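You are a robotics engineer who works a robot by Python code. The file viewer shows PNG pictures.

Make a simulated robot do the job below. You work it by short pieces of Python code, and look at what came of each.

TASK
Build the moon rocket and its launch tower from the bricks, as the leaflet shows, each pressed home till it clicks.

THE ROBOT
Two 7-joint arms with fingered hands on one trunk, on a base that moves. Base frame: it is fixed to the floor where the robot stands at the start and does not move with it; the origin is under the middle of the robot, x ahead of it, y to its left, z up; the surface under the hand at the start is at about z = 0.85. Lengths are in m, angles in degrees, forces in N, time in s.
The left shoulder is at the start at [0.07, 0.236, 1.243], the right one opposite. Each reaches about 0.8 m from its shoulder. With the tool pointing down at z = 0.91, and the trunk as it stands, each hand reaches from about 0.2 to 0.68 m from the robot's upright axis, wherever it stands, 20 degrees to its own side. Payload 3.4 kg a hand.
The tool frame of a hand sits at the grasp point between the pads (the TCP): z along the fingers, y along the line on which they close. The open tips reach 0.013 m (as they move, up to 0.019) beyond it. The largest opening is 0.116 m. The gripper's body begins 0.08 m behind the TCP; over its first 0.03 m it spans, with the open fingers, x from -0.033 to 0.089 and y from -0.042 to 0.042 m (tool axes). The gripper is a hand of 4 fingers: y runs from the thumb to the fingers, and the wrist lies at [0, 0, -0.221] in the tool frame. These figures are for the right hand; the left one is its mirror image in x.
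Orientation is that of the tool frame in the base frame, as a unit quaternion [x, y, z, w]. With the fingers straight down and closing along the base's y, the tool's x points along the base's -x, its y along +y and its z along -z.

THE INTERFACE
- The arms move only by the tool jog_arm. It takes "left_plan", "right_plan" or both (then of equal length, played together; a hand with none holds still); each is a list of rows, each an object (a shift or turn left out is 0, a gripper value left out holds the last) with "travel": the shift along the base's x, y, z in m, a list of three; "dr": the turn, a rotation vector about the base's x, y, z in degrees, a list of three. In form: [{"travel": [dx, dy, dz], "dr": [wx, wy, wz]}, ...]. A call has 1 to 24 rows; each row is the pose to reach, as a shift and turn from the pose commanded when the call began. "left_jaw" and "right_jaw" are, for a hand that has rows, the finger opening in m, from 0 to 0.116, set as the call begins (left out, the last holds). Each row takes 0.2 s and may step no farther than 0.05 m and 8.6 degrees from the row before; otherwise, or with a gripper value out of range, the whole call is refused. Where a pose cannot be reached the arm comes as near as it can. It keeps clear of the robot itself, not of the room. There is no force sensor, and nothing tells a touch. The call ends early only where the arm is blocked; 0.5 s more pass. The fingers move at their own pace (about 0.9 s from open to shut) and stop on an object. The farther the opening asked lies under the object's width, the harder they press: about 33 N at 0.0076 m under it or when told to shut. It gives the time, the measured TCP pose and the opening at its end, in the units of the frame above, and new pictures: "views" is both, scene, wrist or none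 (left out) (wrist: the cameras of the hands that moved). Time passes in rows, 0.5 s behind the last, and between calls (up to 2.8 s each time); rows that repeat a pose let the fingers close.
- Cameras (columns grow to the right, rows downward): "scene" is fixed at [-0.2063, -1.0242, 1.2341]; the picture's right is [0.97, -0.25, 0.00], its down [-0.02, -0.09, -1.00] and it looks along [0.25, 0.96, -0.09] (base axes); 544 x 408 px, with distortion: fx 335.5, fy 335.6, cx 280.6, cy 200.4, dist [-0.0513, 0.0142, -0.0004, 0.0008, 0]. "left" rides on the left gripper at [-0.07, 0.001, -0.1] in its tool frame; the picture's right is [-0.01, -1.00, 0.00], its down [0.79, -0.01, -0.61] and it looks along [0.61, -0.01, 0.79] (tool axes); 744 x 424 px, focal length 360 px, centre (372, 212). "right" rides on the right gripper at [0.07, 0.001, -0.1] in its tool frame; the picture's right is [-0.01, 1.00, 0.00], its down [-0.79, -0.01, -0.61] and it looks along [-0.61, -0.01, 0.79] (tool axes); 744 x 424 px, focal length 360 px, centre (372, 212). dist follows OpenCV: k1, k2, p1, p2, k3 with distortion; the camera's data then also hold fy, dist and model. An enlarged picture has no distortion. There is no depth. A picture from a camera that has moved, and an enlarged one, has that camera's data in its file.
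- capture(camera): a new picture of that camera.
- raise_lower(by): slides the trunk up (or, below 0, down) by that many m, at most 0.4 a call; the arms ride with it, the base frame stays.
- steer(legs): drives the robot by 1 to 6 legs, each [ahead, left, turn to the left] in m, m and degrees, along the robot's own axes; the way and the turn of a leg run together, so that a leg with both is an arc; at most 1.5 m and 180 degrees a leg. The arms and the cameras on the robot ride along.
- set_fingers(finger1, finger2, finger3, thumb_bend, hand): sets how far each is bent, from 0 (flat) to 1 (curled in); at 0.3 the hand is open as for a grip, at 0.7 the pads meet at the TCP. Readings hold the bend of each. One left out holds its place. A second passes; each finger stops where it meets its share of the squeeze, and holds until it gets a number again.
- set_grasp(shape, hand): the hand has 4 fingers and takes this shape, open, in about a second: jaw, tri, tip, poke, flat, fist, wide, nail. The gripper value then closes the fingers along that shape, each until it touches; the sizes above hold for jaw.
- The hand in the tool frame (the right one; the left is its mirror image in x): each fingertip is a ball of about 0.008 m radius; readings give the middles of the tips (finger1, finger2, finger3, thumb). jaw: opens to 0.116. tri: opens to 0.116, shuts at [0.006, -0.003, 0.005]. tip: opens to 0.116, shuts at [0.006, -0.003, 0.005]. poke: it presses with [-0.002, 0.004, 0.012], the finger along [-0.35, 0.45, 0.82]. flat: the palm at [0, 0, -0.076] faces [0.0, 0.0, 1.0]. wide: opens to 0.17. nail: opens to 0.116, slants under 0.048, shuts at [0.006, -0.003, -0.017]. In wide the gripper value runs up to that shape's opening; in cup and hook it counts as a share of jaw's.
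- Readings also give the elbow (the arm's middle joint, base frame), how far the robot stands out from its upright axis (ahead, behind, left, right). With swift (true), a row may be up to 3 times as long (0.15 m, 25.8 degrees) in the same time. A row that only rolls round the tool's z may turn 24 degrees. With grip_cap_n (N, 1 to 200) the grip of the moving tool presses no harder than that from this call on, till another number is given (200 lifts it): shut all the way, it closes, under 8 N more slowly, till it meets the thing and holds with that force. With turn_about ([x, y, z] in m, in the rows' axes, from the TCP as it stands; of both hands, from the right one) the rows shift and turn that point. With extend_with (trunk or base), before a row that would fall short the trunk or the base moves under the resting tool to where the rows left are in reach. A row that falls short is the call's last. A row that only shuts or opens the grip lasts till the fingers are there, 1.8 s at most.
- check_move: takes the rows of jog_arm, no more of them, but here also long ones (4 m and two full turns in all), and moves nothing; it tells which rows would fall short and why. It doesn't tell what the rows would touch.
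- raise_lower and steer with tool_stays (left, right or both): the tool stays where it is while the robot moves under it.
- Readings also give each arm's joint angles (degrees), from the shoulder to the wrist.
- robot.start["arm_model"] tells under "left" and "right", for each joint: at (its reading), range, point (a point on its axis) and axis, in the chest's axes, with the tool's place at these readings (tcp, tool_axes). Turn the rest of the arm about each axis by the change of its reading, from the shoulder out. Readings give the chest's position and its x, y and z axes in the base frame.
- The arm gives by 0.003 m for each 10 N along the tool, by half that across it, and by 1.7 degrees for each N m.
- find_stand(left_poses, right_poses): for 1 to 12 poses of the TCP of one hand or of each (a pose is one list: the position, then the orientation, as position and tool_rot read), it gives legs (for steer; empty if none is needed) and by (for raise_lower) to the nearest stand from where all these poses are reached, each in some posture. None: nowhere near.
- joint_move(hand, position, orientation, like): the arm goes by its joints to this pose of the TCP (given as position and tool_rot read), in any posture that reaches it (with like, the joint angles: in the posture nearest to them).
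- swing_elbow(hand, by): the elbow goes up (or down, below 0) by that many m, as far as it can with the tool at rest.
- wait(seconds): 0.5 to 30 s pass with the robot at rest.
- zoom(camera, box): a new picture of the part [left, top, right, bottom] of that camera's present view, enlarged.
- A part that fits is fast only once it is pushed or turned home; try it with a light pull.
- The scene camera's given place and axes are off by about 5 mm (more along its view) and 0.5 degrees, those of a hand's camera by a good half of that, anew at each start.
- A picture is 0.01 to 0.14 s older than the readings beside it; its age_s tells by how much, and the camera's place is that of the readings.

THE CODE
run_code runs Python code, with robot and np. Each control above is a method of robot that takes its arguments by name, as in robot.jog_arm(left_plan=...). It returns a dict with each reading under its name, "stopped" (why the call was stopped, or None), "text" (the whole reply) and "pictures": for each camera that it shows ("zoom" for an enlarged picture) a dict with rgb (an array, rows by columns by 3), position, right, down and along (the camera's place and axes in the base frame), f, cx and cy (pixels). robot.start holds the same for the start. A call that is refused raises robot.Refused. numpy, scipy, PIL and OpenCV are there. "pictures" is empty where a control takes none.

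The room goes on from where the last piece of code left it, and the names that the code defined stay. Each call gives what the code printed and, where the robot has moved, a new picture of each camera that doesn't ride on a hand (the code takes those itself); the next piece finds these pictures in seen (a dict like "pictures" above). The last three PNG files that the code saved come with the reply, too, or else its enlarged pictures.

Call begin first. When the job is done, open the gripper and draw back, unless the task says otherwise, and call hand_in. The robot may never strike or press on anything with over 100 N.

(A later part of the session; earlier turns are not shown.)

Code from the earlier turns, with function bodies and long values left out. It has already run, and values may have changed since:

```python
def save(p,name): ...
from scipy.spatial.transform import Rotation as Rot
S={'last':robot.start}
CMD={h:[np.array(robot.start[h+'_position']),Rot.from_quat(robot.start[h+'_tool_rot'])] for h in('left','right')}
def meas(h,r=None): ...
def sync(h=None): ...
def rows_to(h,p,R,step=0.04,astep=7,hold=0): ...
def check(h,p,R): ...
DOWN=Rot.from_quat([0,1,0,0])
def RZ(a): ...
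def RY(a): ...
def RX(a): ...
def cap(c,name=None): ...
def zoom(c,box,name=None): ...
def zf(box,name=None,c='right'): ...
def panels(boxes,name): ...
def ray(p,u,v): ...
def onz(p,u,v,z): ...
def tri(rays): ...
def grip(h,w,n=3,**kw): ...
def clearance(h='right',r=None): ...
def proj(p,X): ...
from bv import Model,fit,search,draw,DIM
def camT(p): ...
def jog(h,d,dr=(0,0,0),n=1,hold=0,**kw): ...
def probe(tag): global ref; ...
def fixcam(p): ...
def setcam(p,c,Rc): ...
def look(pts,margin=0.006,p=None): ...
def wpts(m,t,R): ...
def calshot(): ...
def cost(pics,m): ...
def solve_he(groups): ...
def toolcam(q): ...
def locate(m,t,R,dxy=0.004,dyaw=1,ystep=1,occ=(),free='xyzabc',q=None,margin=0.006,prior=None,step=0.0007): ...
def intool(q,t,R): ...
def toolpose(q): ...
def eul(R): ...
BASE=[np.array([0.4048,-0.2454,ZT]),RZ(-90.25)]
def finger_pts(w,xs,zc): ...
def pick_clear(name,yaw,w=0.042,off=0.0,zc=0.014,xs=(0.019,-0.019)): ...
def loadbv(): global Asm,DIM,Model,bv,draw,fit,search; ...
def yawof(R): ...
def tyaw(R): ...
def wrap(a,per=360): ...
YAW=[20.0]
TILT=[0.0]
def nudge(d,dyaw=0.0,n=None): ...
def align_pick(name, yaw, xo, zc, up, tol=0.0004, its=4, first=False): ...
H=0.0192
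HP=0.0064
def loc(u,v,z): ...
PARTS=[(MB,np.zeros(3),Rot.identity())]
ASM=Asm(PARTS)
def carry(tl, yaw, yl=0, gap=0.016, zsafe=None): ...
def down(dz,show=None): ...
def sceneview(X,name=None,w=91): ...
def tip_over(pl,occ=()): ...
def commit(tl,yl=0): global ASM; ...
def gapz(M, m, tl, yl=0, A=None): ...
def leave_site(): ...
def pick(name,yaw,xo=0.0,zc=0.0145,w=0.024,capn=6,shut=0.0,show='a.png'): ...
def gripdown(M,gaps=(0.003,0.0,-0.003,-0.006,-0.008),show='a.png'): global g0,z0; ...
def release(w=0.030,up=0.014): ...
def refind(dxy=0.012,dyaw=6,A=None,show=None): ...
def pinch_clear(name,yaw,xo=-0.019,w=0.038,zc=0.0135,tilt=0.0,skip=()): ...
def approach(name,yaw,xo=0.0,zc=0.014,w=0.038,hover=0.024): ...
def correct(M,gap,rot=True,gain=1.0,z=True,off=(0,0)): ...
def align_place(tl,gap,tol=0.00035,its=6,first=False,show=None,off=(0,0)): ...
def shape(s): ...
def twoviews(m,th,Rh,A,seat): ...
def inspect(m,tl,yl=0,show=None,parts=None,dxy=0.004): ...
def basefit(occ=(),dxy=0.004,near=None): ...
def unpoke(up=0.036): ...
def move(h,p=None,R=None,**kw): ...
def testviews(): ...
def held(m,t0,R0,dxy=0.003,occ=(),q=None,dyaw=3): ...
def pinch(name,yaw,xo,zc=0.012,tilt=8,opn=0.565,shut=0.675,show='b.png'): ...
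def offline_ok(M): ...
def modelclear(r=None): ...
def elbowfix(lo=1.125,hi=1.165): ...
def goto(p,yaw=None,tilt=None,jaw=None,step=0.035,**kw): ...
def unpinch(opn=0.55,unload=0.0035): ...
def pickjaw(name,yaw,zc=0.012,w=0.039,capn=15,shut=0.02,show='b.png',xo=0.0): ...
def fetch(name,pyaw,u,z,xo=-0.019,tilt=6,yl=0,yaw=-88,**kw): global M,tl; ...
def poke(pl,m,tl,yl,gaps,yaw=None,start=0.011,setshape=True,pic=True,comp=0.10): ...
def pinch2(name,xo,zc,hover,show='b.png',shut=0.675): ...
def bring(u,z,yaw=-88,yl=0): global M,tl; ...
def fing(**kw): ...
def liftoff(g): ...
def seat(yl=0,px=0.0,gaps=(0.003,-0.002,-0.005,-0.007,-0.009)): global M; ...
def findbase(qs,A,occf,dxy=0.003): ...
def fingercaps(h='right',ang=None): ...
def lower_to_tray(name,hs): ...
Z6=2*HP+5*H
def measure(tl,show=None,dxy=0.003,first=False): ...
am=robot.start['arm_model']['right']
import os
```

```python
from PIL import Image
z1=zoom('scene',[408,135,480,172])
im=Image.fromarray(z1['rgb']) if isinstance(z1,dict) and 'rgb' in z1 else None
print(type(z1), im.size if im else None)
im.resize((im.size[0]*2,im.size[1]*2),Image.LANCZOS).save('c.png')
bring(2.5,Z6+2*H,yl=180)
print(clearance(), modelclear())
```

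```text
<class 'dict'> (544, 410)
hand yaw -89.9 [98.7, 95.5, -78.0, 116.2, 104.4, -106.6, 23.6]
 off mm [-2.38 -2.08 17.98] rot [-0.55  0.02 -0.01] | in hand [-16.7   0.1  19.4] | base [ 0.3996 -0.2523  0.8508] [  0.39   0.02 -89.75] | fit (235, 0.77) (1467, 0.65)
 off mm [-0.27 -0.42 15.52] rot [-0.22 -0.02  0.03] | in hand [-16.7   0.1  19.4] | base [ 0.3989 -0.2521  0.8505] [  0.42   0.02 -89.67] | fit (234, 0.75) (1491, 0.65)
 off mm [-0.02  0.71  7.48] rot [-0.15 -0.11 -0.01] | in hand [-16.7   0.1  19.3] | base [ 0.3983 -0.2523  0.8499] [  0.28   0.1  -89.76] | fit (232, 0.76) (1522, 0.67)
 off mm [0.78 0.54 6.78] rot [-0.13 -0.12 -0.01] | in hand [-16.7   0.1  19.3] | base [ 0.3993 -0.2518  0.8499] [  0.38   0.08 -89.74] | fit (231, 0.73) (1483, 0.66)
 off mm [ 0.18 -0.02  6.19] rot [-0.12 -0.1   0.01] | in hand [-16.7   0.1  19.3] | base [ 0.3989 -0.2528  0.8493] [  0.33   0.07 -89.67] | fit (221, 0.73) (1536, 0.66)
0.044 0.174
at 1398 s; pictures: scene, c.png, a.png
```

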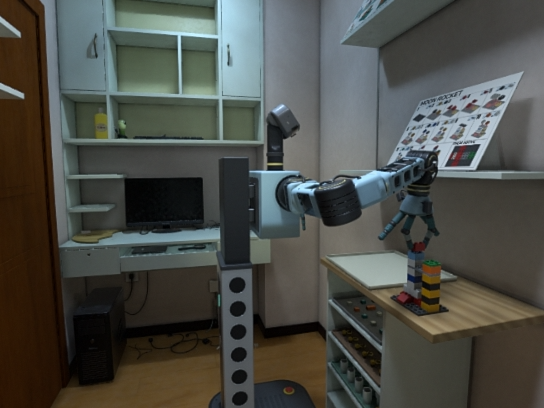

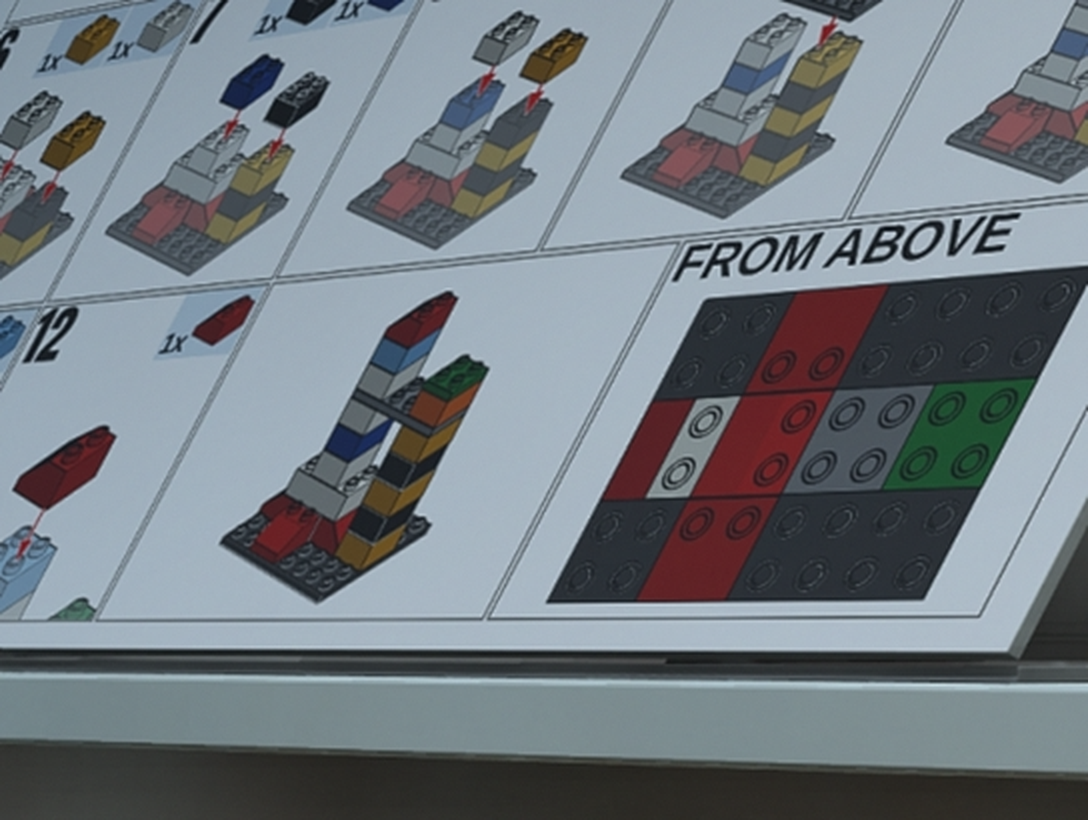

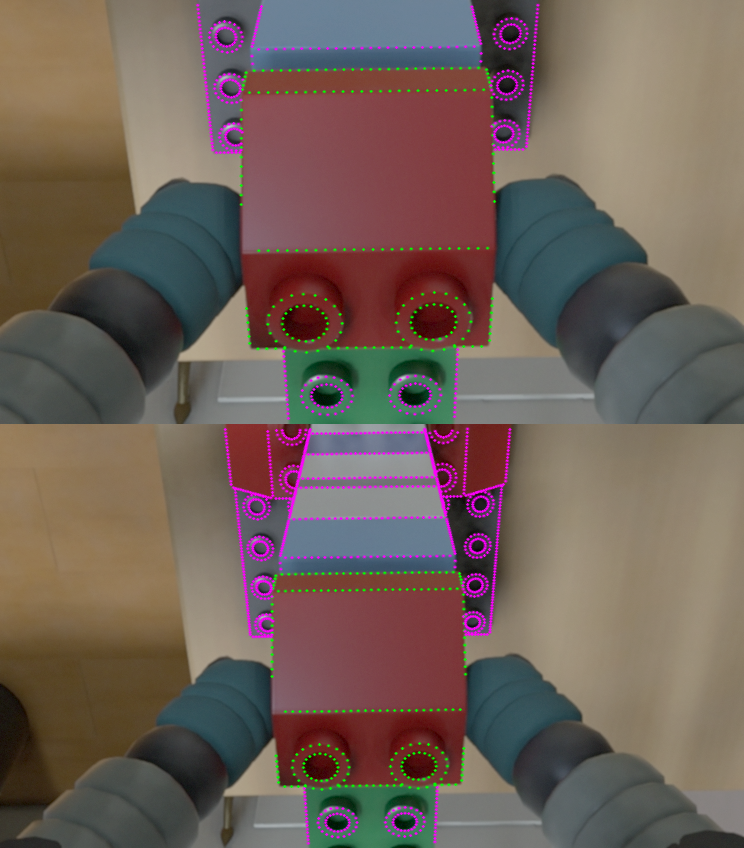

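```python
print(S['last']['right_joint angles'], CMD['right'][0], YAW, TILT)
Rn=RZ(-88)*RY(0)*DOWN
dr=(Rn*CMD['right'][1].inv()).as_rotvec(degrees=True)
print(dr)
c=robot.check_move(right_plan=[{'travel':[0,-0.01,0.03],'dr':dr.tolist()},{'travel':[0,-0.01,0.05],'dr':dr.tolist()}])
print(c['text'][:800])
```

```text
[97.4, 96.4, -78.9, 116.8, 103.2, -104.2, 22.6] [ 0.3992 -0.2225  1.0252] [np.float64(-89.84238361107792)] [6.0]
[-5.9917  0.4388  1.8118]
every row is in reach
right fingertips at the last pose, as now bent (base frame): [[0.489, -0.209, 1.085], [0.42, -0.25, 1.067], [0.376, -0.251, 1.067], [0.305, -0.216, 1.085]]
at 1398 s; pictures: scene
```

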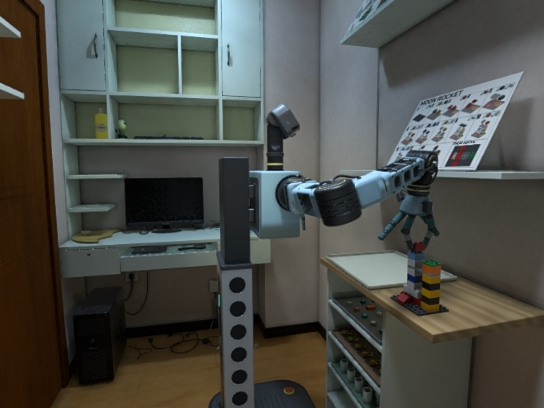

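```python
seat(yl=180,px=-0.005)
```

```text
cmd gap mm 3.0 tips -0.0018 0.169 off mm [-0.1  -0.13  3.58] rot [-0.13 -0.11 -0.01] | in hand [-16.6   0.1  19.3] | base [ 0.3984 -0.2531  0.8506] [  0.28   0.05 -89.74] | fit (233, 0.81) (1577, 0.7)
cmd gap mm 0.5 tips -0.0018 0.169 off mm [-0.04 -0.14  2.99] rot [-0.07 -0.23 -0.04] | in hand [-16.7   0.2  18.7] | base [ 0.3993 -0.2518  0.8498] [  0.38   0.06 -89.67] | fit (237, 0.81) (1490, 0.68)
 placed: GAP mm 3.1 0.72 | free fit [-0.36 -0.11  3.19] rot [0.03 2.04 0.03] 0.75 | base [ 0.3994 -0.2522  0.8494] [  0.41  -0.01 -89.59] (1720, 0.67)
 tip [-0.36 -0.24  9.89] {'n': 971, 'inl': 0.65, 'rms': 0.094, 's': 0.547}
 cmd 3.0 [-0.89 -0.02  3.68] [0.0013, 0.0017, 0.0062] 0.61 base [ 0.3986 -0.2521] [  0.42   0.02 -89.72]
 cmd -2.0 [-1.22 -1.89  1.17] [0.0007, 0.0007, 0.0054] 0.65 base [ 0.3994 -0.2515] [  0.21   0.04 -89.77]
 cmd -5.0 [-1.26 -1.13 -0.43] [0.0011, 0.0016, 0.0054] 0.64 base [ 0.3996 -0.2522] [  0.33   0.03 -89.74]
 cmd -7.0 [-1.36 -1.04 -0.43] [0.0011, 0.0016, 0.0054] 0.61 base [ 0.3994 -0.2525] [  0.38  -0.03 -89.69]
 cmd -9.0 [-1.43 -1.05 -0.44] [0.0011, 0.0016, 0.0054] 0.63 base [ 0.3993 -0.2526] [  0.42  -0.06 -89.69]
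 placed: GAP mm 0.24 0.35 | free fit [-1.13 -0.    0.8 ] rot [ 0.31  2.88 -0.31] 0.48 | base [ 0.3969 -0.2517  0.8503] [ -0.06   0.1  -89.71] (1792, 0.56)
COMMITTED red4 20
at 1420 s; pictures: scene, b.png, c.png, a.png
```

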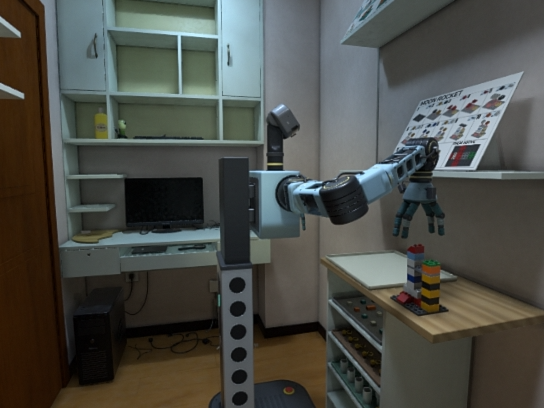

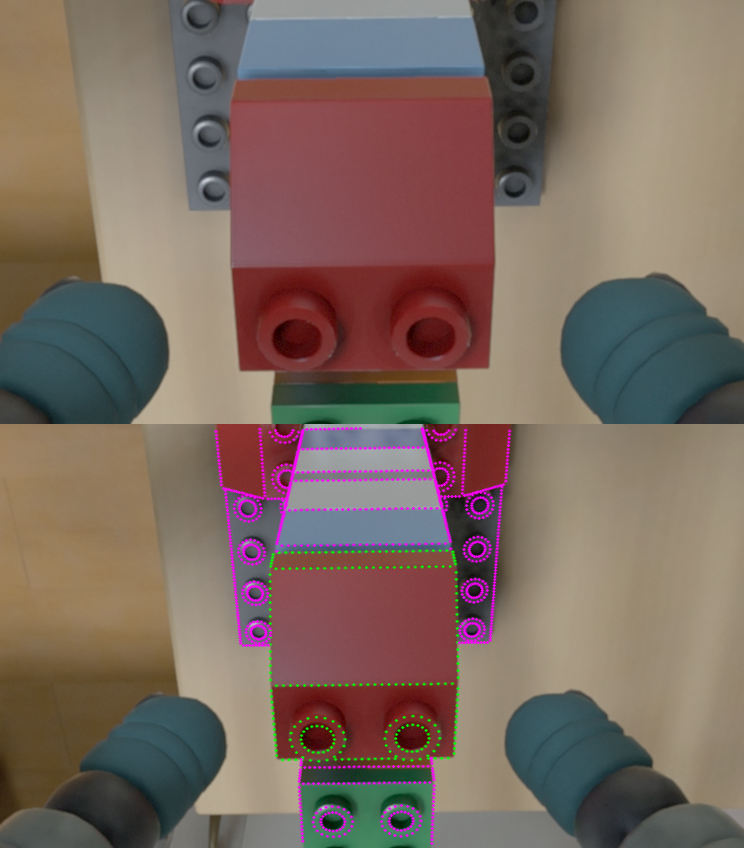

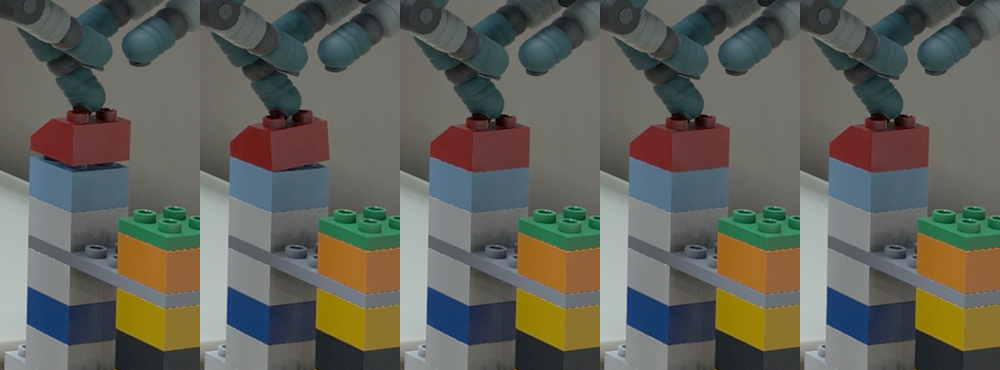

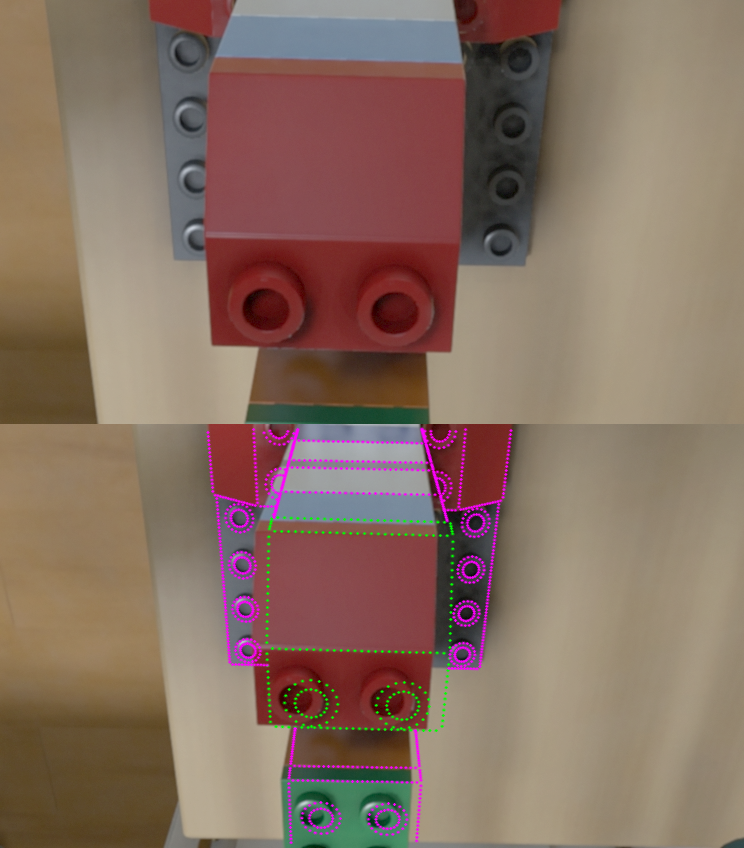

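```python
robot.wait(seconds=1.0)
refind(show='a.png')
print(BASE[0], eul(BASE[1]))
sv=sceneview(np.array([0.398,-0.255,0.935]),'b.png',w=100)
```

```text
base [ 0.3971 -0.2519  0.8498] [  0.92   0.06 -89.61] 0.492 {'n': 1753, 'inl': 0.44, 'rms': 0.104}
Traceback (most recent call last):
  File "code126", line 2, in <module>
    refind(show='a.png')
    ~~~~~~^^^^^^^^^^^^^^
  File "code47", line 8, in refind
    else: draw(q,[(A,tb,Rb)],'c.png'); raise RuntimeError('base lost')
                                       ^^^^^^^^^^^^^^^^^^^^^^^^^^^^^^^
RuntimeError: base lost
at 1421 s; pictures: scene, a.png, c.png
```

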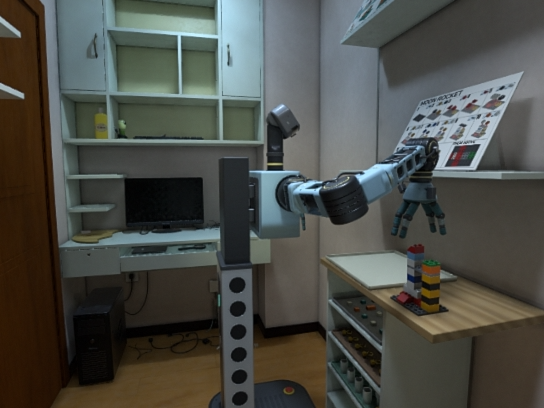

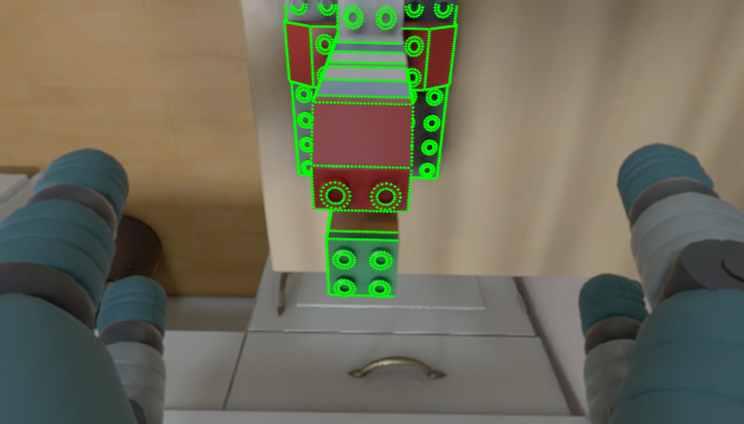

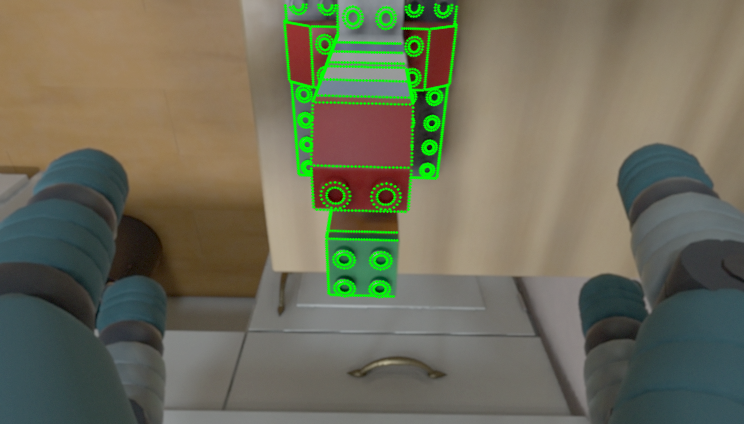

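```python
def up(z,k=2): 
    im=Image.fromarray(z['rgb']); return im.resize((int(im.size[0]*k),int(im.size[1]*k)),Image.LANCZOS)
z=zoom('scene',[385,240,455,320]); up(z,2).save('a.png'); print(z['rgb'].shape)
z=zoom('scene',[388,280,450,318]); up(z,2).save('b.png'); print(z['rgb'].shape)
z=zoom('right',[250,0,500,310]); up(z,2).save('c.png'); print(z['rgb'].shape)
```

```text
(410, 544, 3)
(410, 544, 3)
(424, 744, 3)
at 1421 s; pictures: a.png, b.png, c.png
```

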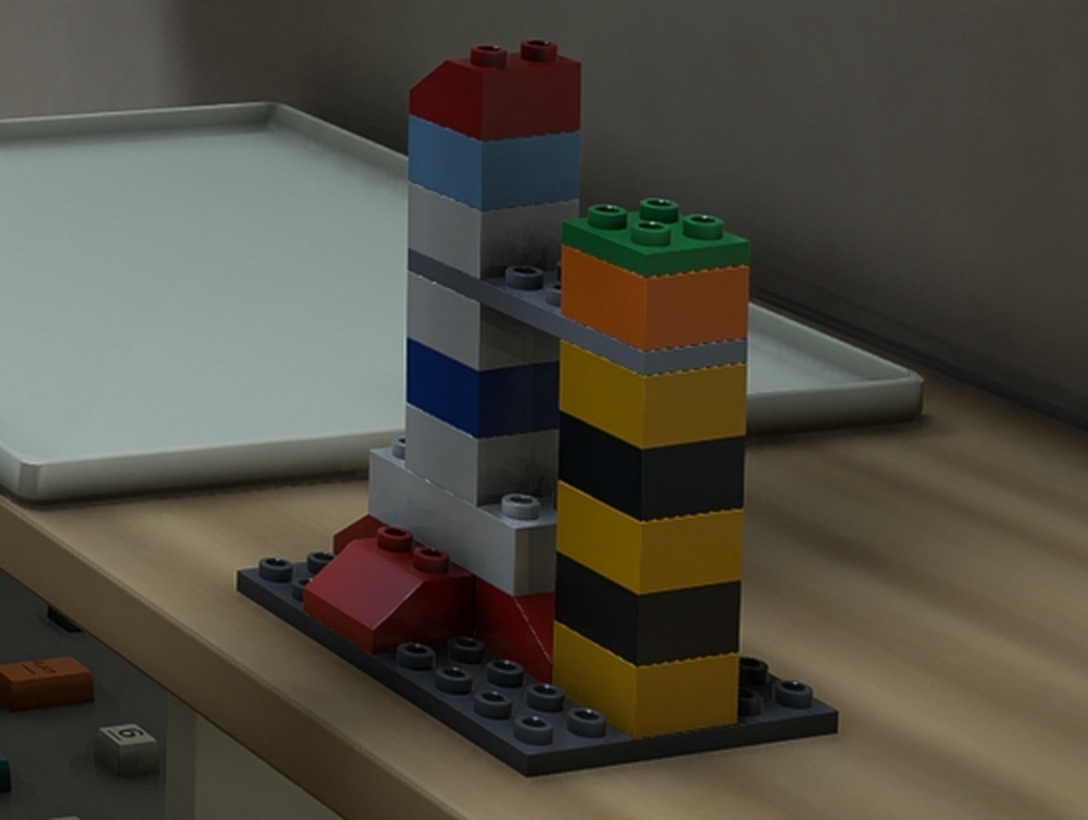

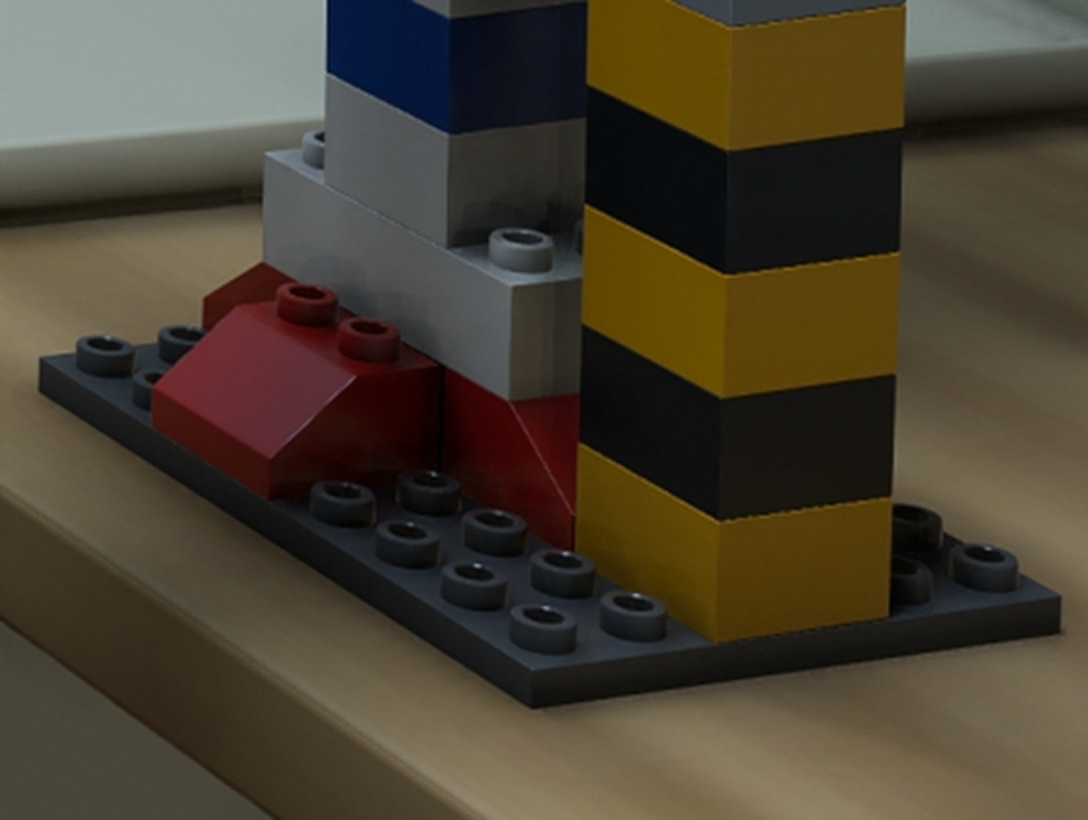

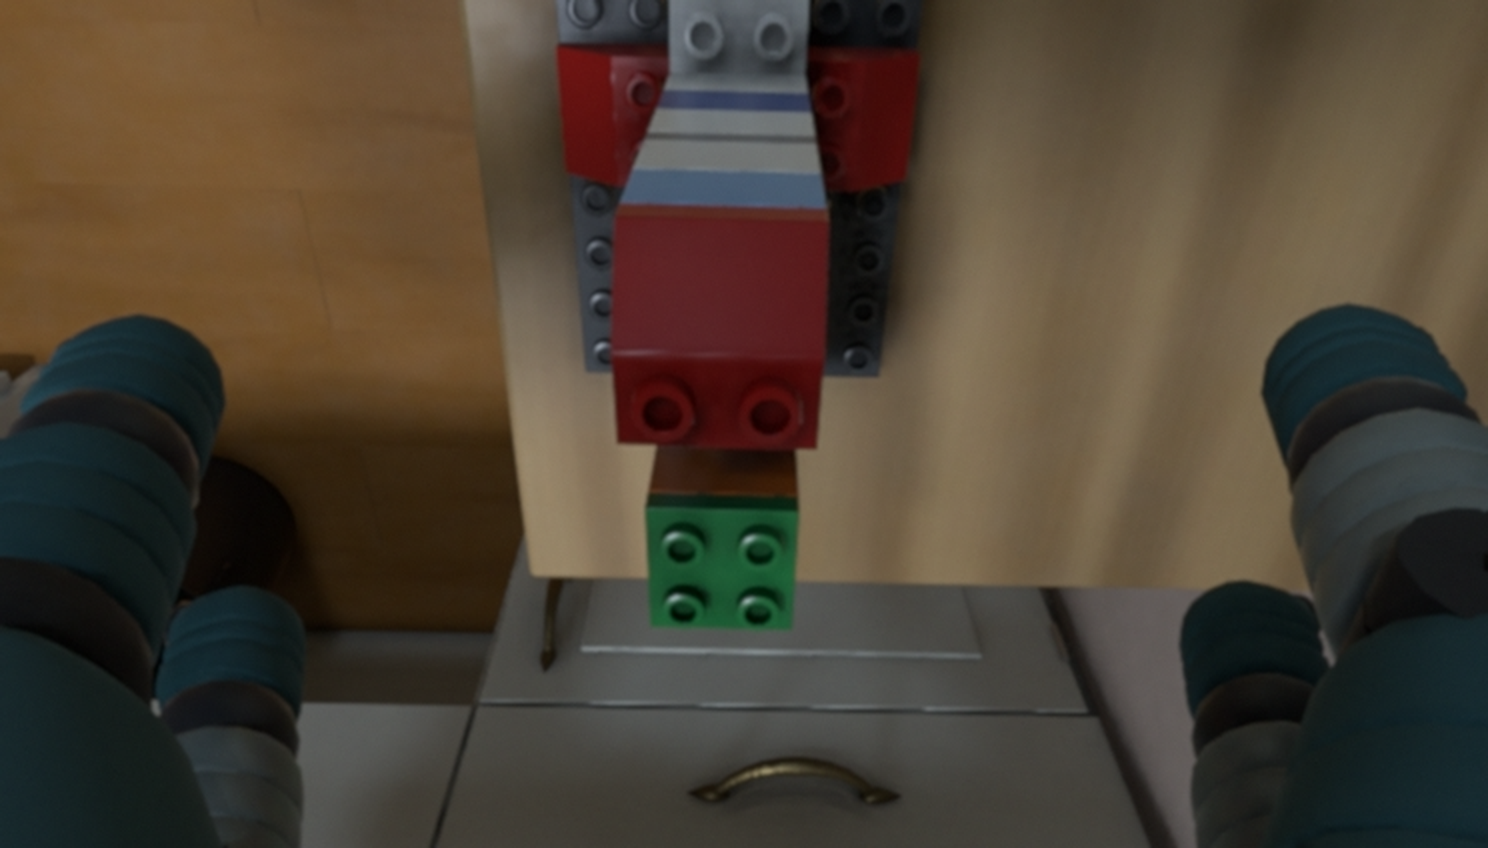

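```python
import bv
def percheck(qs,free='xy',t0=None,R0=None,Ab=None,lim=0.003):
    tb,Rb=(BASE[0],BASE[1]) if t0 is None else (t0,R0)
    W=[(m,Rb.apply(t)+tb,Rb*R) for m,t,R in PARTS]
    out=[]
    for i,(m,t,R) in enumerate(W):
        occ=[w for j,w in enumerate(W) if j!=i]
        try:
            n=sum(visible(q,m,t,R,occ).sum() for q in qs)
            if n<25: continue
            t2,R2,info=fit(qs,m,t,R,free=free,occ=occ,rngs=(lim,.0012,.0008,.0005,.0004,.0003))
            print(i,np.round(PARTS[i][1]*1000,1),'d world mm',np.round((t2-t)*1000,2),'rot',np.round((R2*R.inv()).as_rotvec(degrees=True),2),info)
        except Exception as e: print(i,'err',e)
qw=fixcam(zoom('right',[240,0,510,310]))
W=[(m,BASE[1].apply(t)+BASE[0],BASE[1]*R) for m,t,R in PARTS]
low=Asm(PARTS[:1]+[p for p in PARTS[1:] if p[1][2]<0.01])
occ=[w for w,p in zip(W,PARTS) if p[1][2]>0.01]
tb,Rb,info=fit(qw,low,BASE[0],BASE[1],occ=occ)
print('low',tb,eul(Rb),info)
percheck([qw],'xy',tb,Rb)
```

```text
low [ 0.397  -0.2519  0.8501] [ -0.38  -0.12 -89.68] {'n': 890, 'inl': 0.45, 'rms': 0.105}
0 err name 'visible' is not defined
1 err name 'visible' is not defined
2 err name 'visible' is not defined
3 err name 'visible' is not defined
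4 err name 'visible' is not defined
5 err name 'visible' is not defined
6 err name 'visible' is not defined
7 err name 'visible' is not defined
8 err name 'visible' is not defined
9 err name 'visible' is not defined
10 err name 'visible' is not defined
11 err name 'visible' is not defined
12 err name 'visible' is not defined
13 err name 'visible' is not defined
14 err name 'visible' is not defined
15 err name 'visible' is not defined
16 err name 'visible' is not defined
17 err name 'visible' is not defined
18 err name 'visible' is not defined
19 err name 'visible' is not defined
20 err name 'visible' is not defined
at 1421 s; pictures: 2901_zoom.png
```

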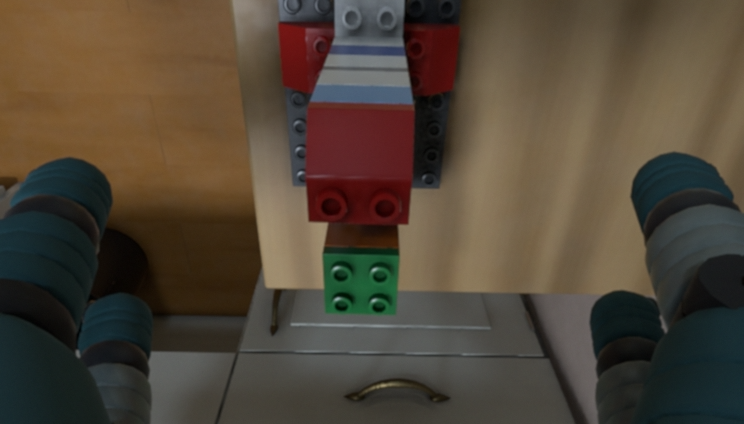

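```python
visible=bv.visible
qw2=fixcam(zoom('right',[270,0,470,113]))
qw3=fixcam(zoom('right',[270,80,470,193]))
R0=RZ(-89.68)
tb,Rb,info=fit([qw2,qw3],low,[0.397,-0.2519,0.850],R0,free='xyzc',occ=occ)
print('low',tb,eul(Rb),info)
qw4=fixcam(zoom('right',[270,190,470,303]))
percheck([qw2,qw3,qw4],'xy',tb,Rb)
print('scene')
qs=zoom('scene',[375,245,466,313+0])
qs2=zoom('scene',[375,255,466,323])
ts,Rs,sc=search(qs2,low,tb,Rb,dxy=0.015,dyaw=1,step=0.001,ystep=1,occ=occ,axes=[qs2['right'],qs2['down']])
ts,Rs,info=fit([qs,qs2],low,ts,Rs,occ=[(m,Rs.apply(t)+ts,Rs*R) for m,t,R in PARTS if t[2]>0.01])
print(ts,eul(Rs),info)
percheck([qs,qs2],'xz',ts,Rs)
draw(qs2,[(ASM,ts,Rs)],'a.png');None
```

```text
low [ 0.397  -0.2519  0.8502] [  0.    0.  -89.7] {'n': 1078, 'inl': 0.64, 'rms': 0.095}
0 [0. 0. 0.] d world mm [-0.04  0.02  0.  ] rot [0. 0. 0.] {'n': 746, 'inl': 0.62, 'rms': 0.095}
5 [-16.  -32.    6.4] d world mm [ 0.04 -0.05  0.  ] rot [0. 0. 0.] {'n': 194, 'inl': 0.71, 'rms': 0.077}
6 [-16.   32.    6.4] d world mm [0.01 0.01 0.  ] rot [0. 0. 0.] {'n': 189, 'inl': 0.77, 'rms': 0.087}
8 [-16.    0.   25.6] d world mm [-0.11  0.06  0.  ] rot [0. 0. 0.] {'n': 92, 'inl': 0.67, 'rms': 0.082}
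10 [-16.    0.   44.8] d world mm [-0.35 -0.15  0.  ] rot [0. 0. 0.] {'n': 79, 'inl': 0.67, 'rms': 0.076}
12 [-16.   0.  64.] d world mm [-0.68 -0.08  0.  ] rot [0. 0. 0.] {'n': 86, 'inl': 0.92, 'rms': 0.073}
14 [-16.    0.   83.2] d world mm [-1.08 -0.16  0.  ] rot [0. 0. 0.] {'n': 87, 'inl': 0.87, 'rms': 0.103}
15 [ 16.    0.  102.4] d world mm [-1.37 -0.07  0.  ] rot [0. 0. 0.] {'n': 74, 'inl': 0.86, 'rms': 0.046}
16 [ 48.    0.  108.8] d world mm [-1.56 -0.29  0.  ] rot [0. 0. 0.] {'n': 87, 'inl': 0.64, 'rms': 0.095}
17 [-16.    0.  108.8] d world mm [-1.69 -0.17  0.  ] rot [0. 0. 0.] {'n': 88, 'inl': 0.8, 'rms': 0.109}
18 [ 48.   0. 128.] d world mm [-1.85 -0.03  0.  ] rot [0. 0. 0.] {'n': 294, 'inl': 0.75, 'rms': 0.095}
19 [-16.   0. 128.] d world mm [-2.09 -0.16  0.  ] rot [0. 0. 0.] {'n': 122, 'inl': 0.66, 'rms': 0.091}
20 [-16.    0.  147.2] d world mm [-2.58 -0.01  0.  ] rot [0. 0. 0.] {'n': 274, 'inl': 0.77, 'rms': 0.094}
scene
[ 0.393  -0.2531  0.8575] [  0.38   0.2  -89.34] {'n': 2697, 'inl': 0.49, 'rms': 0.088}
0 [0. 0. 0.] d world mm [-0.03  0.    0.  ] rot [0. 0. 0.] {'n': 1805, 'inl': 0.55, 'rms': 0.084}
1 err need at least one array to concatenate
2 [48.   0.   6.4] d world mm [-0.05  0.    0.57] rot [0. 0. 0.] {'n': 304, 'inl': 0.57, 'rms': 0.092}
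3 [-48.    0.    6.4] d world mm [0.23 0.   0.11] rot [0. 0. 0.] {'n': 44, 'inl': 0.91, 'rms': 0.062}
4 [16.   0.   6.4] d world mm [-0.93  0.    0.57] rot [0. 0. 0.] {'n': 182, 'inl': 0.44, 'rms': 0.092}
5 [-16.  -32.    6.4] d world mm [0.13 0.   0.09] rot [0. 0. 0.] {'n': 548, 'inl': 0.56, 'rms': 0.098}
7 [48.   0.  25.6] d world mm [-0.4   0.    0.44] rot [0. 0. 0.] {'n': 304, 'inl': 0.63, 'rms': 0.1}
8 [-16.    0.   25.6] d world mm [-0.16  0.    0.08] rot [0. 0. 0.] {'n': 418, 'inl': 0.54, 'rms': 0.1}
9 [48.   0.  44.8] d world mm [-0.41  0.    0.57] rot [0. 0. 0.] {'n': 304, 'inl': 0.56, 'rms': 0.112}
10 [-16.    0.   44.8] d world mm [-0.47  0.    0.45] rot [0. 0. 0.] {'n': 234, 'inl': 0.68, 'rms': 0.094}
11 [48.  0. 64.] d world mm [-0.95  0.    0.41] rot [0. 0. 0.] {'n': 306, 'inl': 0.64, 'rms': 0.096}
12 [-16.   0.  64.] d world mm [-0.66  0.    0.16] rot [0. 0. 0.] {'n': 256, 'inl': 0.72, 'rms': 0.084}
13 [48.   0.  83.2] d world mm [-1.17  0.    0.43] rot [0. 0. 0.] {'n': 306, 'inl': 0.44, 'rms': 0.094}
14 [-16.    0.   83.2] d world mm [-1.16  0.    0.25] rot [0. 0. 0.] {'n': 218, 'inl': 0.71, 'rms': 0.106}
15 [ 16.    0.  102.4] d world mm [-1.53  0.    0.42] rot [0. 0. 0.] {'n': 600, 'inl': 0.36, 'rms': 0.106}
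16 [ 48.    0.  108.8] d world mm [-1.85  0.    0.32] rot [0. 0. 0.] {'n': 306, 'inl': 0.57, 'rms': 0.098}
17 [-16.    0.  108.8] d world mm [-1.79  0.    0.22] rot [0. 0. 0.] {'n': 254, 'inl': 0.68, 'rms': 0.109}
18 [ 48.   0. 128.] d world mm [-0.29  0.    0.43] rot [0. 0. 0.] {'n': 592, 'inl': 0.25, 'rms': 0.111}
19 [-16.   0. 128.] d world mm [-2.37  0.    0.38] rot [0. 0. 0.] {'n': 236, 'inl': 0.51, 'rms': 0.115}
20 [-16.    0.  147.2] d world mm [-2.76  0.    0.07] rot [0. 0. 0.] {'n': 161, 'inl': 0.53, 'rms': 0.108}
at 1421 s; pictures: a.png
```

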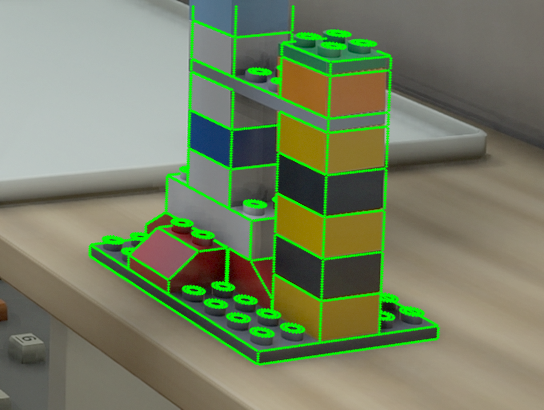

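```python
LOW=Asm([PARTS[0]]+[PARTS[i] for i in (3,5,6)]); LOWI=(0,3,5,6)
SC={'t':ts.copy(),'R':Rs}
def sub(idx): return Asm([PARTS[i] for i in idx])
UPT=sub([13,16]); UPR=sub([17,19]); 
LEAN={'t':-0.0016,'r':-0.002}
def others(idx,t,R): return [(m,R.apply(tt)+t,R*RR) for j,(m,tt,RR) in enumerate(PARTS) if j not in idx]
def lean_scene(show=None):
    q=zoom('scene',[375,250,466,318])
    t,R,i0=fit(q,LOW,SC['t'],SC['R'],free='xzc',occ=others(LOWI,SC['t'],SC['R']),rngs=(.003,.002,.0012,.0008,.0005,.0004,.0003))
    SC['t'],SC['R']=t,R; o=[];it=[(LOW,t,R)]
    for A,idx,k in((UPT,(13,16),'t'),(UPR,(17,19),'r')):
        tt,_,sc=search(q,A,t+[LEAN[k],0,0],R,dxy=0.0025,dyaw=0,step=0.0004,ystep=1,occ=others(idx,t,R),axes=[q['right'],0.2*np.array(q['down'])])
        t2,R2,i1=fit(q,A,tt,R,free='xz',occ=others(idx,t,R),rngs=(.0012,.0008,.0005,.0004,.0003))
        LEAN[k]=t2[0]-t[0]; o.append((np.round((t2-t)*1000,2)[[0,2]].tolist(),i1['inl'])); it.append((A,t2,R2))
    if show: draw(q,it,show)
    print('  scene: plate',np.round(t*1000,1),round(eul(R)[2],2),i0['inl'],'| tower dx,dz',o[0],'rocket',o[1])
    return q
lean_scene('a.png')
BASE[0]=tb.copy(); BASE[1]=Rb
print(CMD['right'][0],YAW,TILT)
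fing(finger1=0.0,thumb_bend=0.0,finger2=0.6,finger3=0.6,hand='right')
print(S['last']['right_fingertips'],S['last']['right_bend'])
```

```text
scene: plate [ 393.  -253.1  857.3] -89.34 0.58 | tower dx,dz ([-1.5, 0.71], 0.39) rocket ([-2.15, 0.46], 0.58)
[ 0.4003 -0.2426  1.0584] [np.float64(-88.0)] [0.0]
Traceback (most recent call last):
  File "code131", line 21, in <module>
    fing(finger1=0.0,thumb_bend=0.0,finger2=0.6,finger3=0.6,hand='right')
    ~~~~^^^^^^^^^^^^^^^^^^^^^^^^^^^^^^^^^^^^^^^^^^^^^^^^^^^^^^^^^^^^^^^^^
  File "code84", line 2, in fing
    r=robot.set_fingers(hand='right',**kw); S['last']=r; return r
TypeError: __main__.Robot.__getattr__.<locals>.call() got multiple values for keyword argument 'hand'
at 1421 s; pictures: a.png
```

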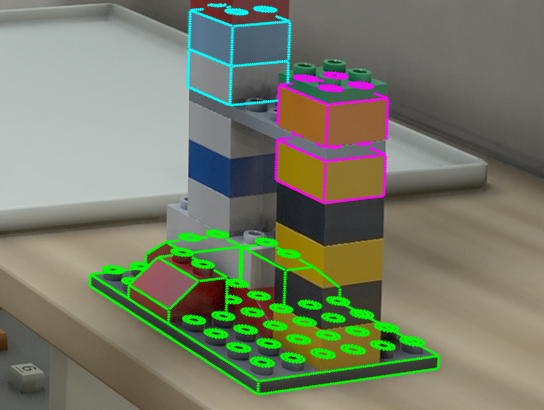

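```python
fing(finger1=0.0,thumb_bend=0.0,finger2=0.6,finger3=0.6)
fing(finger2=0.73,finger3=0.73)
print(S['last']['right_fingertips'],S['last']['right_bend'])
def pairpos(r=None):
    r=r or S['last']; R=Rot.from_quat(r['right_tool_rot']); f=np.array(r['right_fingertips'])
    return np.array(r['right_position'])+R.apply((f[1]+f[2])/2)
top=BASE[0]+BASE[1].apply(loc(6.5,2.5,Z6+H+HP))+[-0.0019,0,0]
print(pairpos(),top)
d=top-pairpos(); d[2]=0
nudge(d)
nudge((0,0,top[2]+0.0046+0.008+0.015-pairpos()[2]))
print(pairpos(),top,clearance())
q=cap('right','a.png')
q=lean_scene(); up(q,1.5).save('b.png')
```

```text
[[0.0187, 0.0941, -0.0137], [-0.0196, 0.0068, 0.003], [-0.0188, -0.0084, 0.0025], [0.0197, -0.0926, -0.0104]] [0.0, 0.71, 0.71, 0.01]
[ 0.399  -0.2608  1.055 ] [ 0.3953 -0.2999  0.9846]
[ 0.3953 -0.2985  1.0123] [ 0.3953 -0.2999  0.9846] 0.044
  scene: plate [ 393.  -253.1  857.3] -89.34 0.56 | tower dx,dz ([-1.53, 0.7], 0.41) rocket ([-2.25, 0.52], 0.61)
at 1427 s; pictures: scene, a.png, b.png
```

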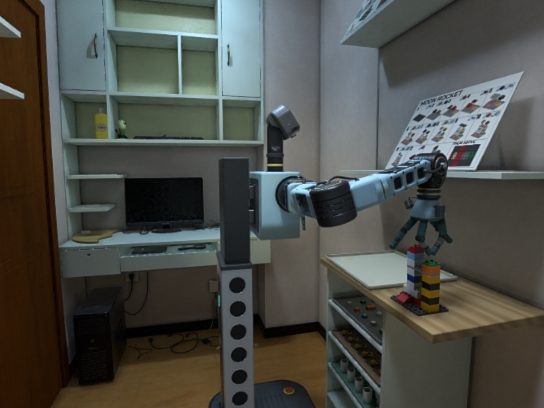

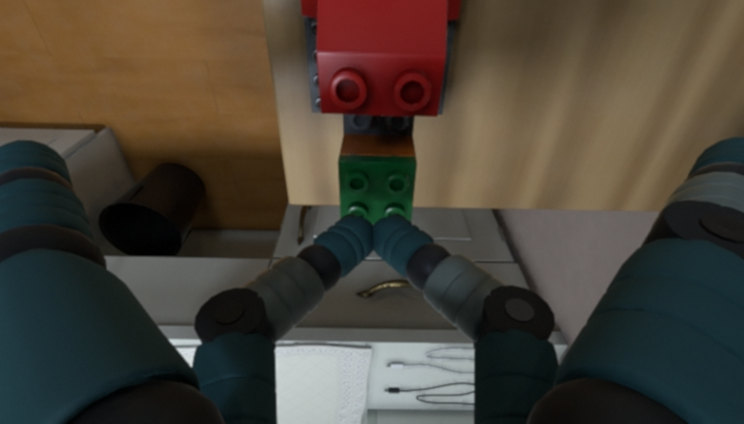

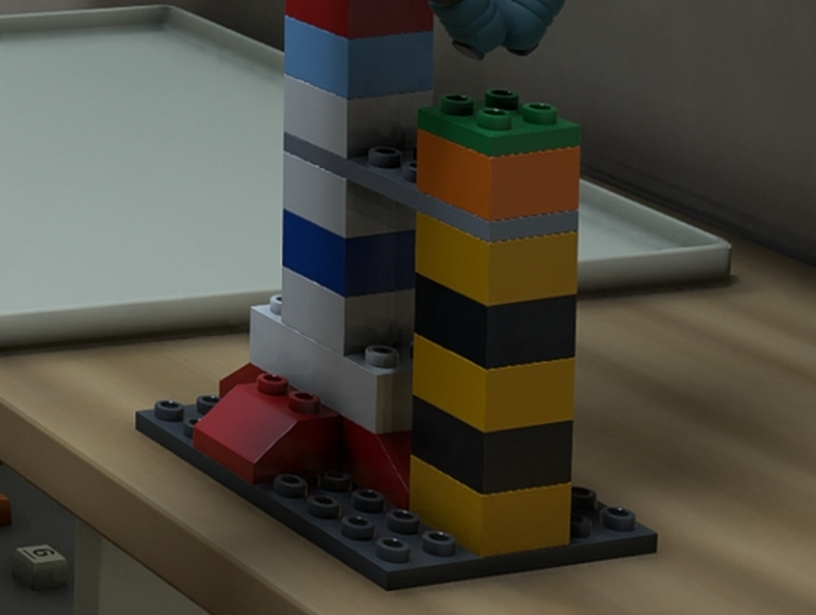

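```python
def pair_over(i,lt,dx):
    m,t,R=PARTS[i]; t0=BASE[0]+BASE[1].apply(t)+[dx,0,0]; R0=BASE[1]*R
    q=fixcam(cap('right')); W=wpts(m,t0,R0); uv=bv.proj(q,W)
    box=[max(uv[:,0].min()-40,0),max(uv[:,1].min()-30,0),min(uv[:,0].max()+40,743),min(uv[:,1].max()+30,423)]
    qz=fixcam(zoom('right',box))
    t1,R1,sc=search(qz,m,t0,R0,dxy=0.004,dyaw=0,ystep=1)
    t1,R1,info=fit(qz,m,t1,R1,free='xyz',prior=[1,1,0.0003,1,1,1])
    draw(qz,[(m,t1,R1)],'a.png')
    tp,Rt=toolpose(qz)
    f=np.array(S['last']['right_fingertips']); pp=tp+Rt.apply((f[1]+f[2])/2)
    d=pp-(t1+R1.apply(lt)); print(' pair - target mm',np.round(d*1000,2),info); return d
try:
    d=pair_over(18,np.array([0,0,HP+0.0046+0.0073]),-0.0019)
except Exception as e:
    import traceback; traceback.print_exc()
```

```text
pair - target mm [-2.27  0.71 16.43] {'n': 292, 'inl': 0.7, 'rms': 0.096}
at 1427 s; pictures: a.png
```

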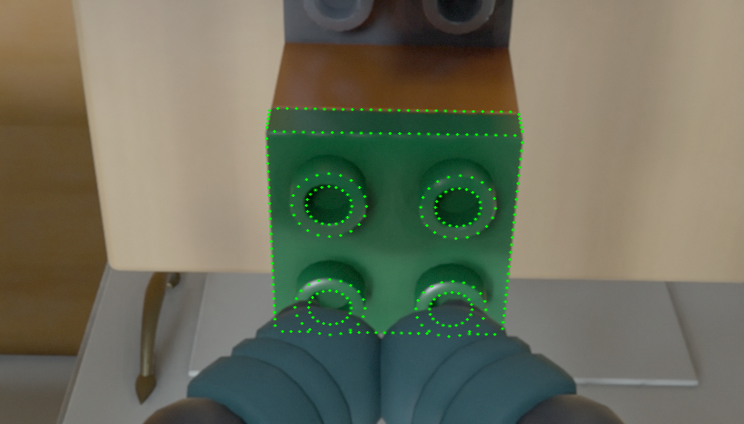

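```python
nudge((0.0032,-0.0007,-0.012))
d=pair_over(18,np.array([0,0,HP+0.0046+0.0073]),-0.0016)
PZ={'z0':CMD['right'][0][2]-d[2]}
def pstep(dx,dz,n=None):
    jog('right',(dx,0,dz),n=n or max(1,int(np.ceil(max(abs(dz),abs(dx))/0.0012))),hold=0)
    r=S['last']; f=np.array(r['right_fingertips'])
    print('cmd gap',round((CMD['right'][0][2]-PZ['z0'])*1000,1),'give',np.round((np.array(r['right_position'])-CMD['right'][0])*1000,1),'tips',np.round(f[1:3,1:]*1000,1).tolist())
    return lean_scene()
pstep(0,-d[2]+0.001)
pstep(0,-0.003)
q=pstep(0,-0.003); up(q,1.5).save('b.png')
```

```text
pair - target mm [ 1.19 -0.31  4.27] {'n': 288, 'inl': 0.56, 'rms': 0.095}
cmd gap 1.0 give [-1.4  1.5  0.5] tips [[6.0, 2.9], [-7.3, 2.9]]
  scene: plate [ 393.  -253.1  857.3] -89.34 0.56 | tower dx,dz ([-1.53, 0.69], 0.4) rocket ([-2.25, 0.53], 0.61)
cmd gap -2.0 give [-1.2  1.4  3.4] tips [[5.7, 2.1], [-7.3, 2.9]]
  scene: plate [ 393.  -253.1  857.3] -89.35 0.57 | tower dx,dz ([-1.47, 0.63], 0.42) rocket ([-2.26, 0.5], 0.57)
cmd gap -5.0 give [-0.4  1.6  5. ] tips [[5.7, 2.1], [-5.7, 3.6]]
  scene: plate [ 392.9 -253.1  857.3] -89.36 0.57 | tower dx,dz ([-1.44, 0.54], 0.37) rocket ([-2.38, 0.5], 0.59)
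at 1431 s; pictures: scene, a.png, b.png
```

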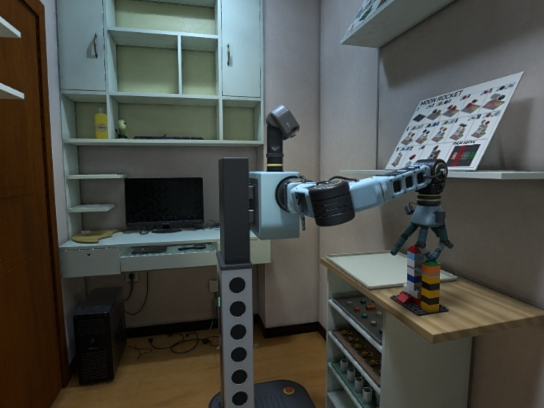

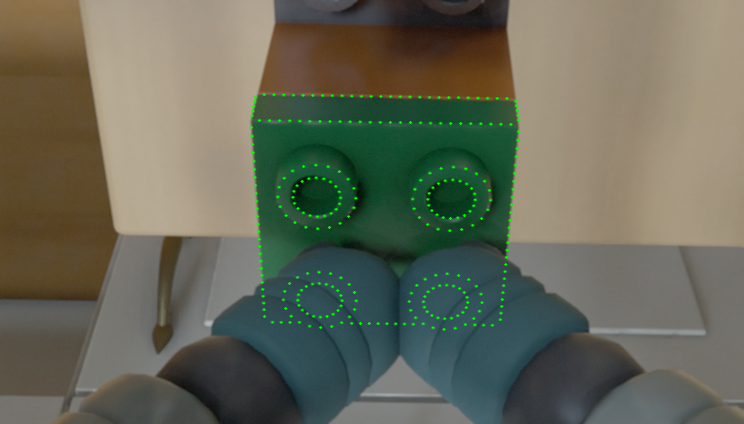

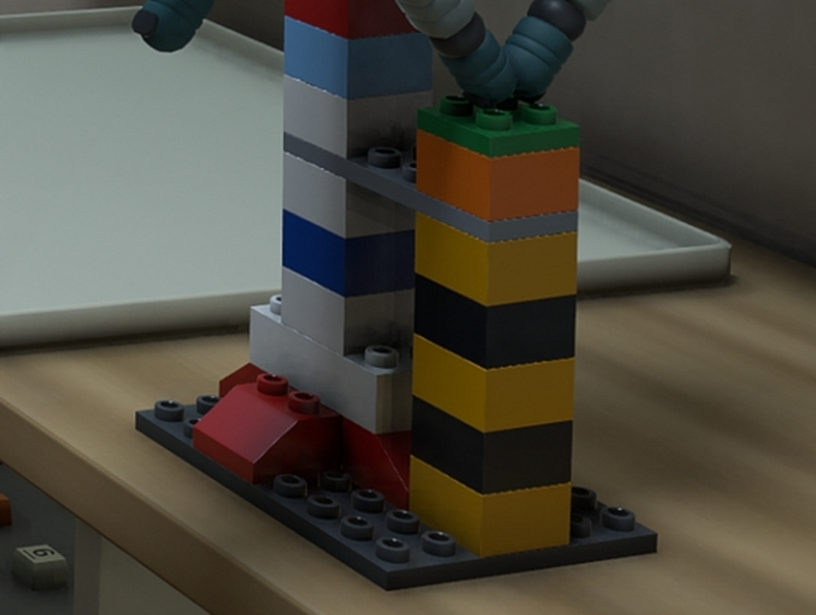

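```python
pstep(0.0005,-0.002)
pstep(0.0007,-0.0015)
q=pstep(0.0007,0); up(q,1.5).save('b.png')
```

```text
cmd gap -7.0 give [-1.   2.7  4.8] tips [[5.5, 0.8], [-5.7, 3.6]]
  scene: plate [ 392.9 -253.1  857.3] -89.37 0.55 | tower dx,dz ([-1.42, 0.56], 0.39) rocket ([-2.3, 0.49], 0.59)
cmd gap -8.5 give [-1.4  2.7  6. ] tips [[5.5, 0.8], [-5.7, 3.6]]
  scene: plate [ 392.9 -253.1  857.3] -89.37 0.56 | tower dx,dz ([-1.41, 0.56], 0.39) rocket ([-2.26, 0.49], 0.58)
cmd gap -8.5 give [-1.8  0.6  5.8] tips [[5.6, -0.2], [-5.7, 3.6]]
  scene: plate [ 392.9 -253.1  857.3] -89.38 0.56 | tower dx,dz ([-1.38, 0.55], 0.4) rocket ([-2.17, 0.5], 0.62)
at 1432 s; pictures: scene, b.png
```

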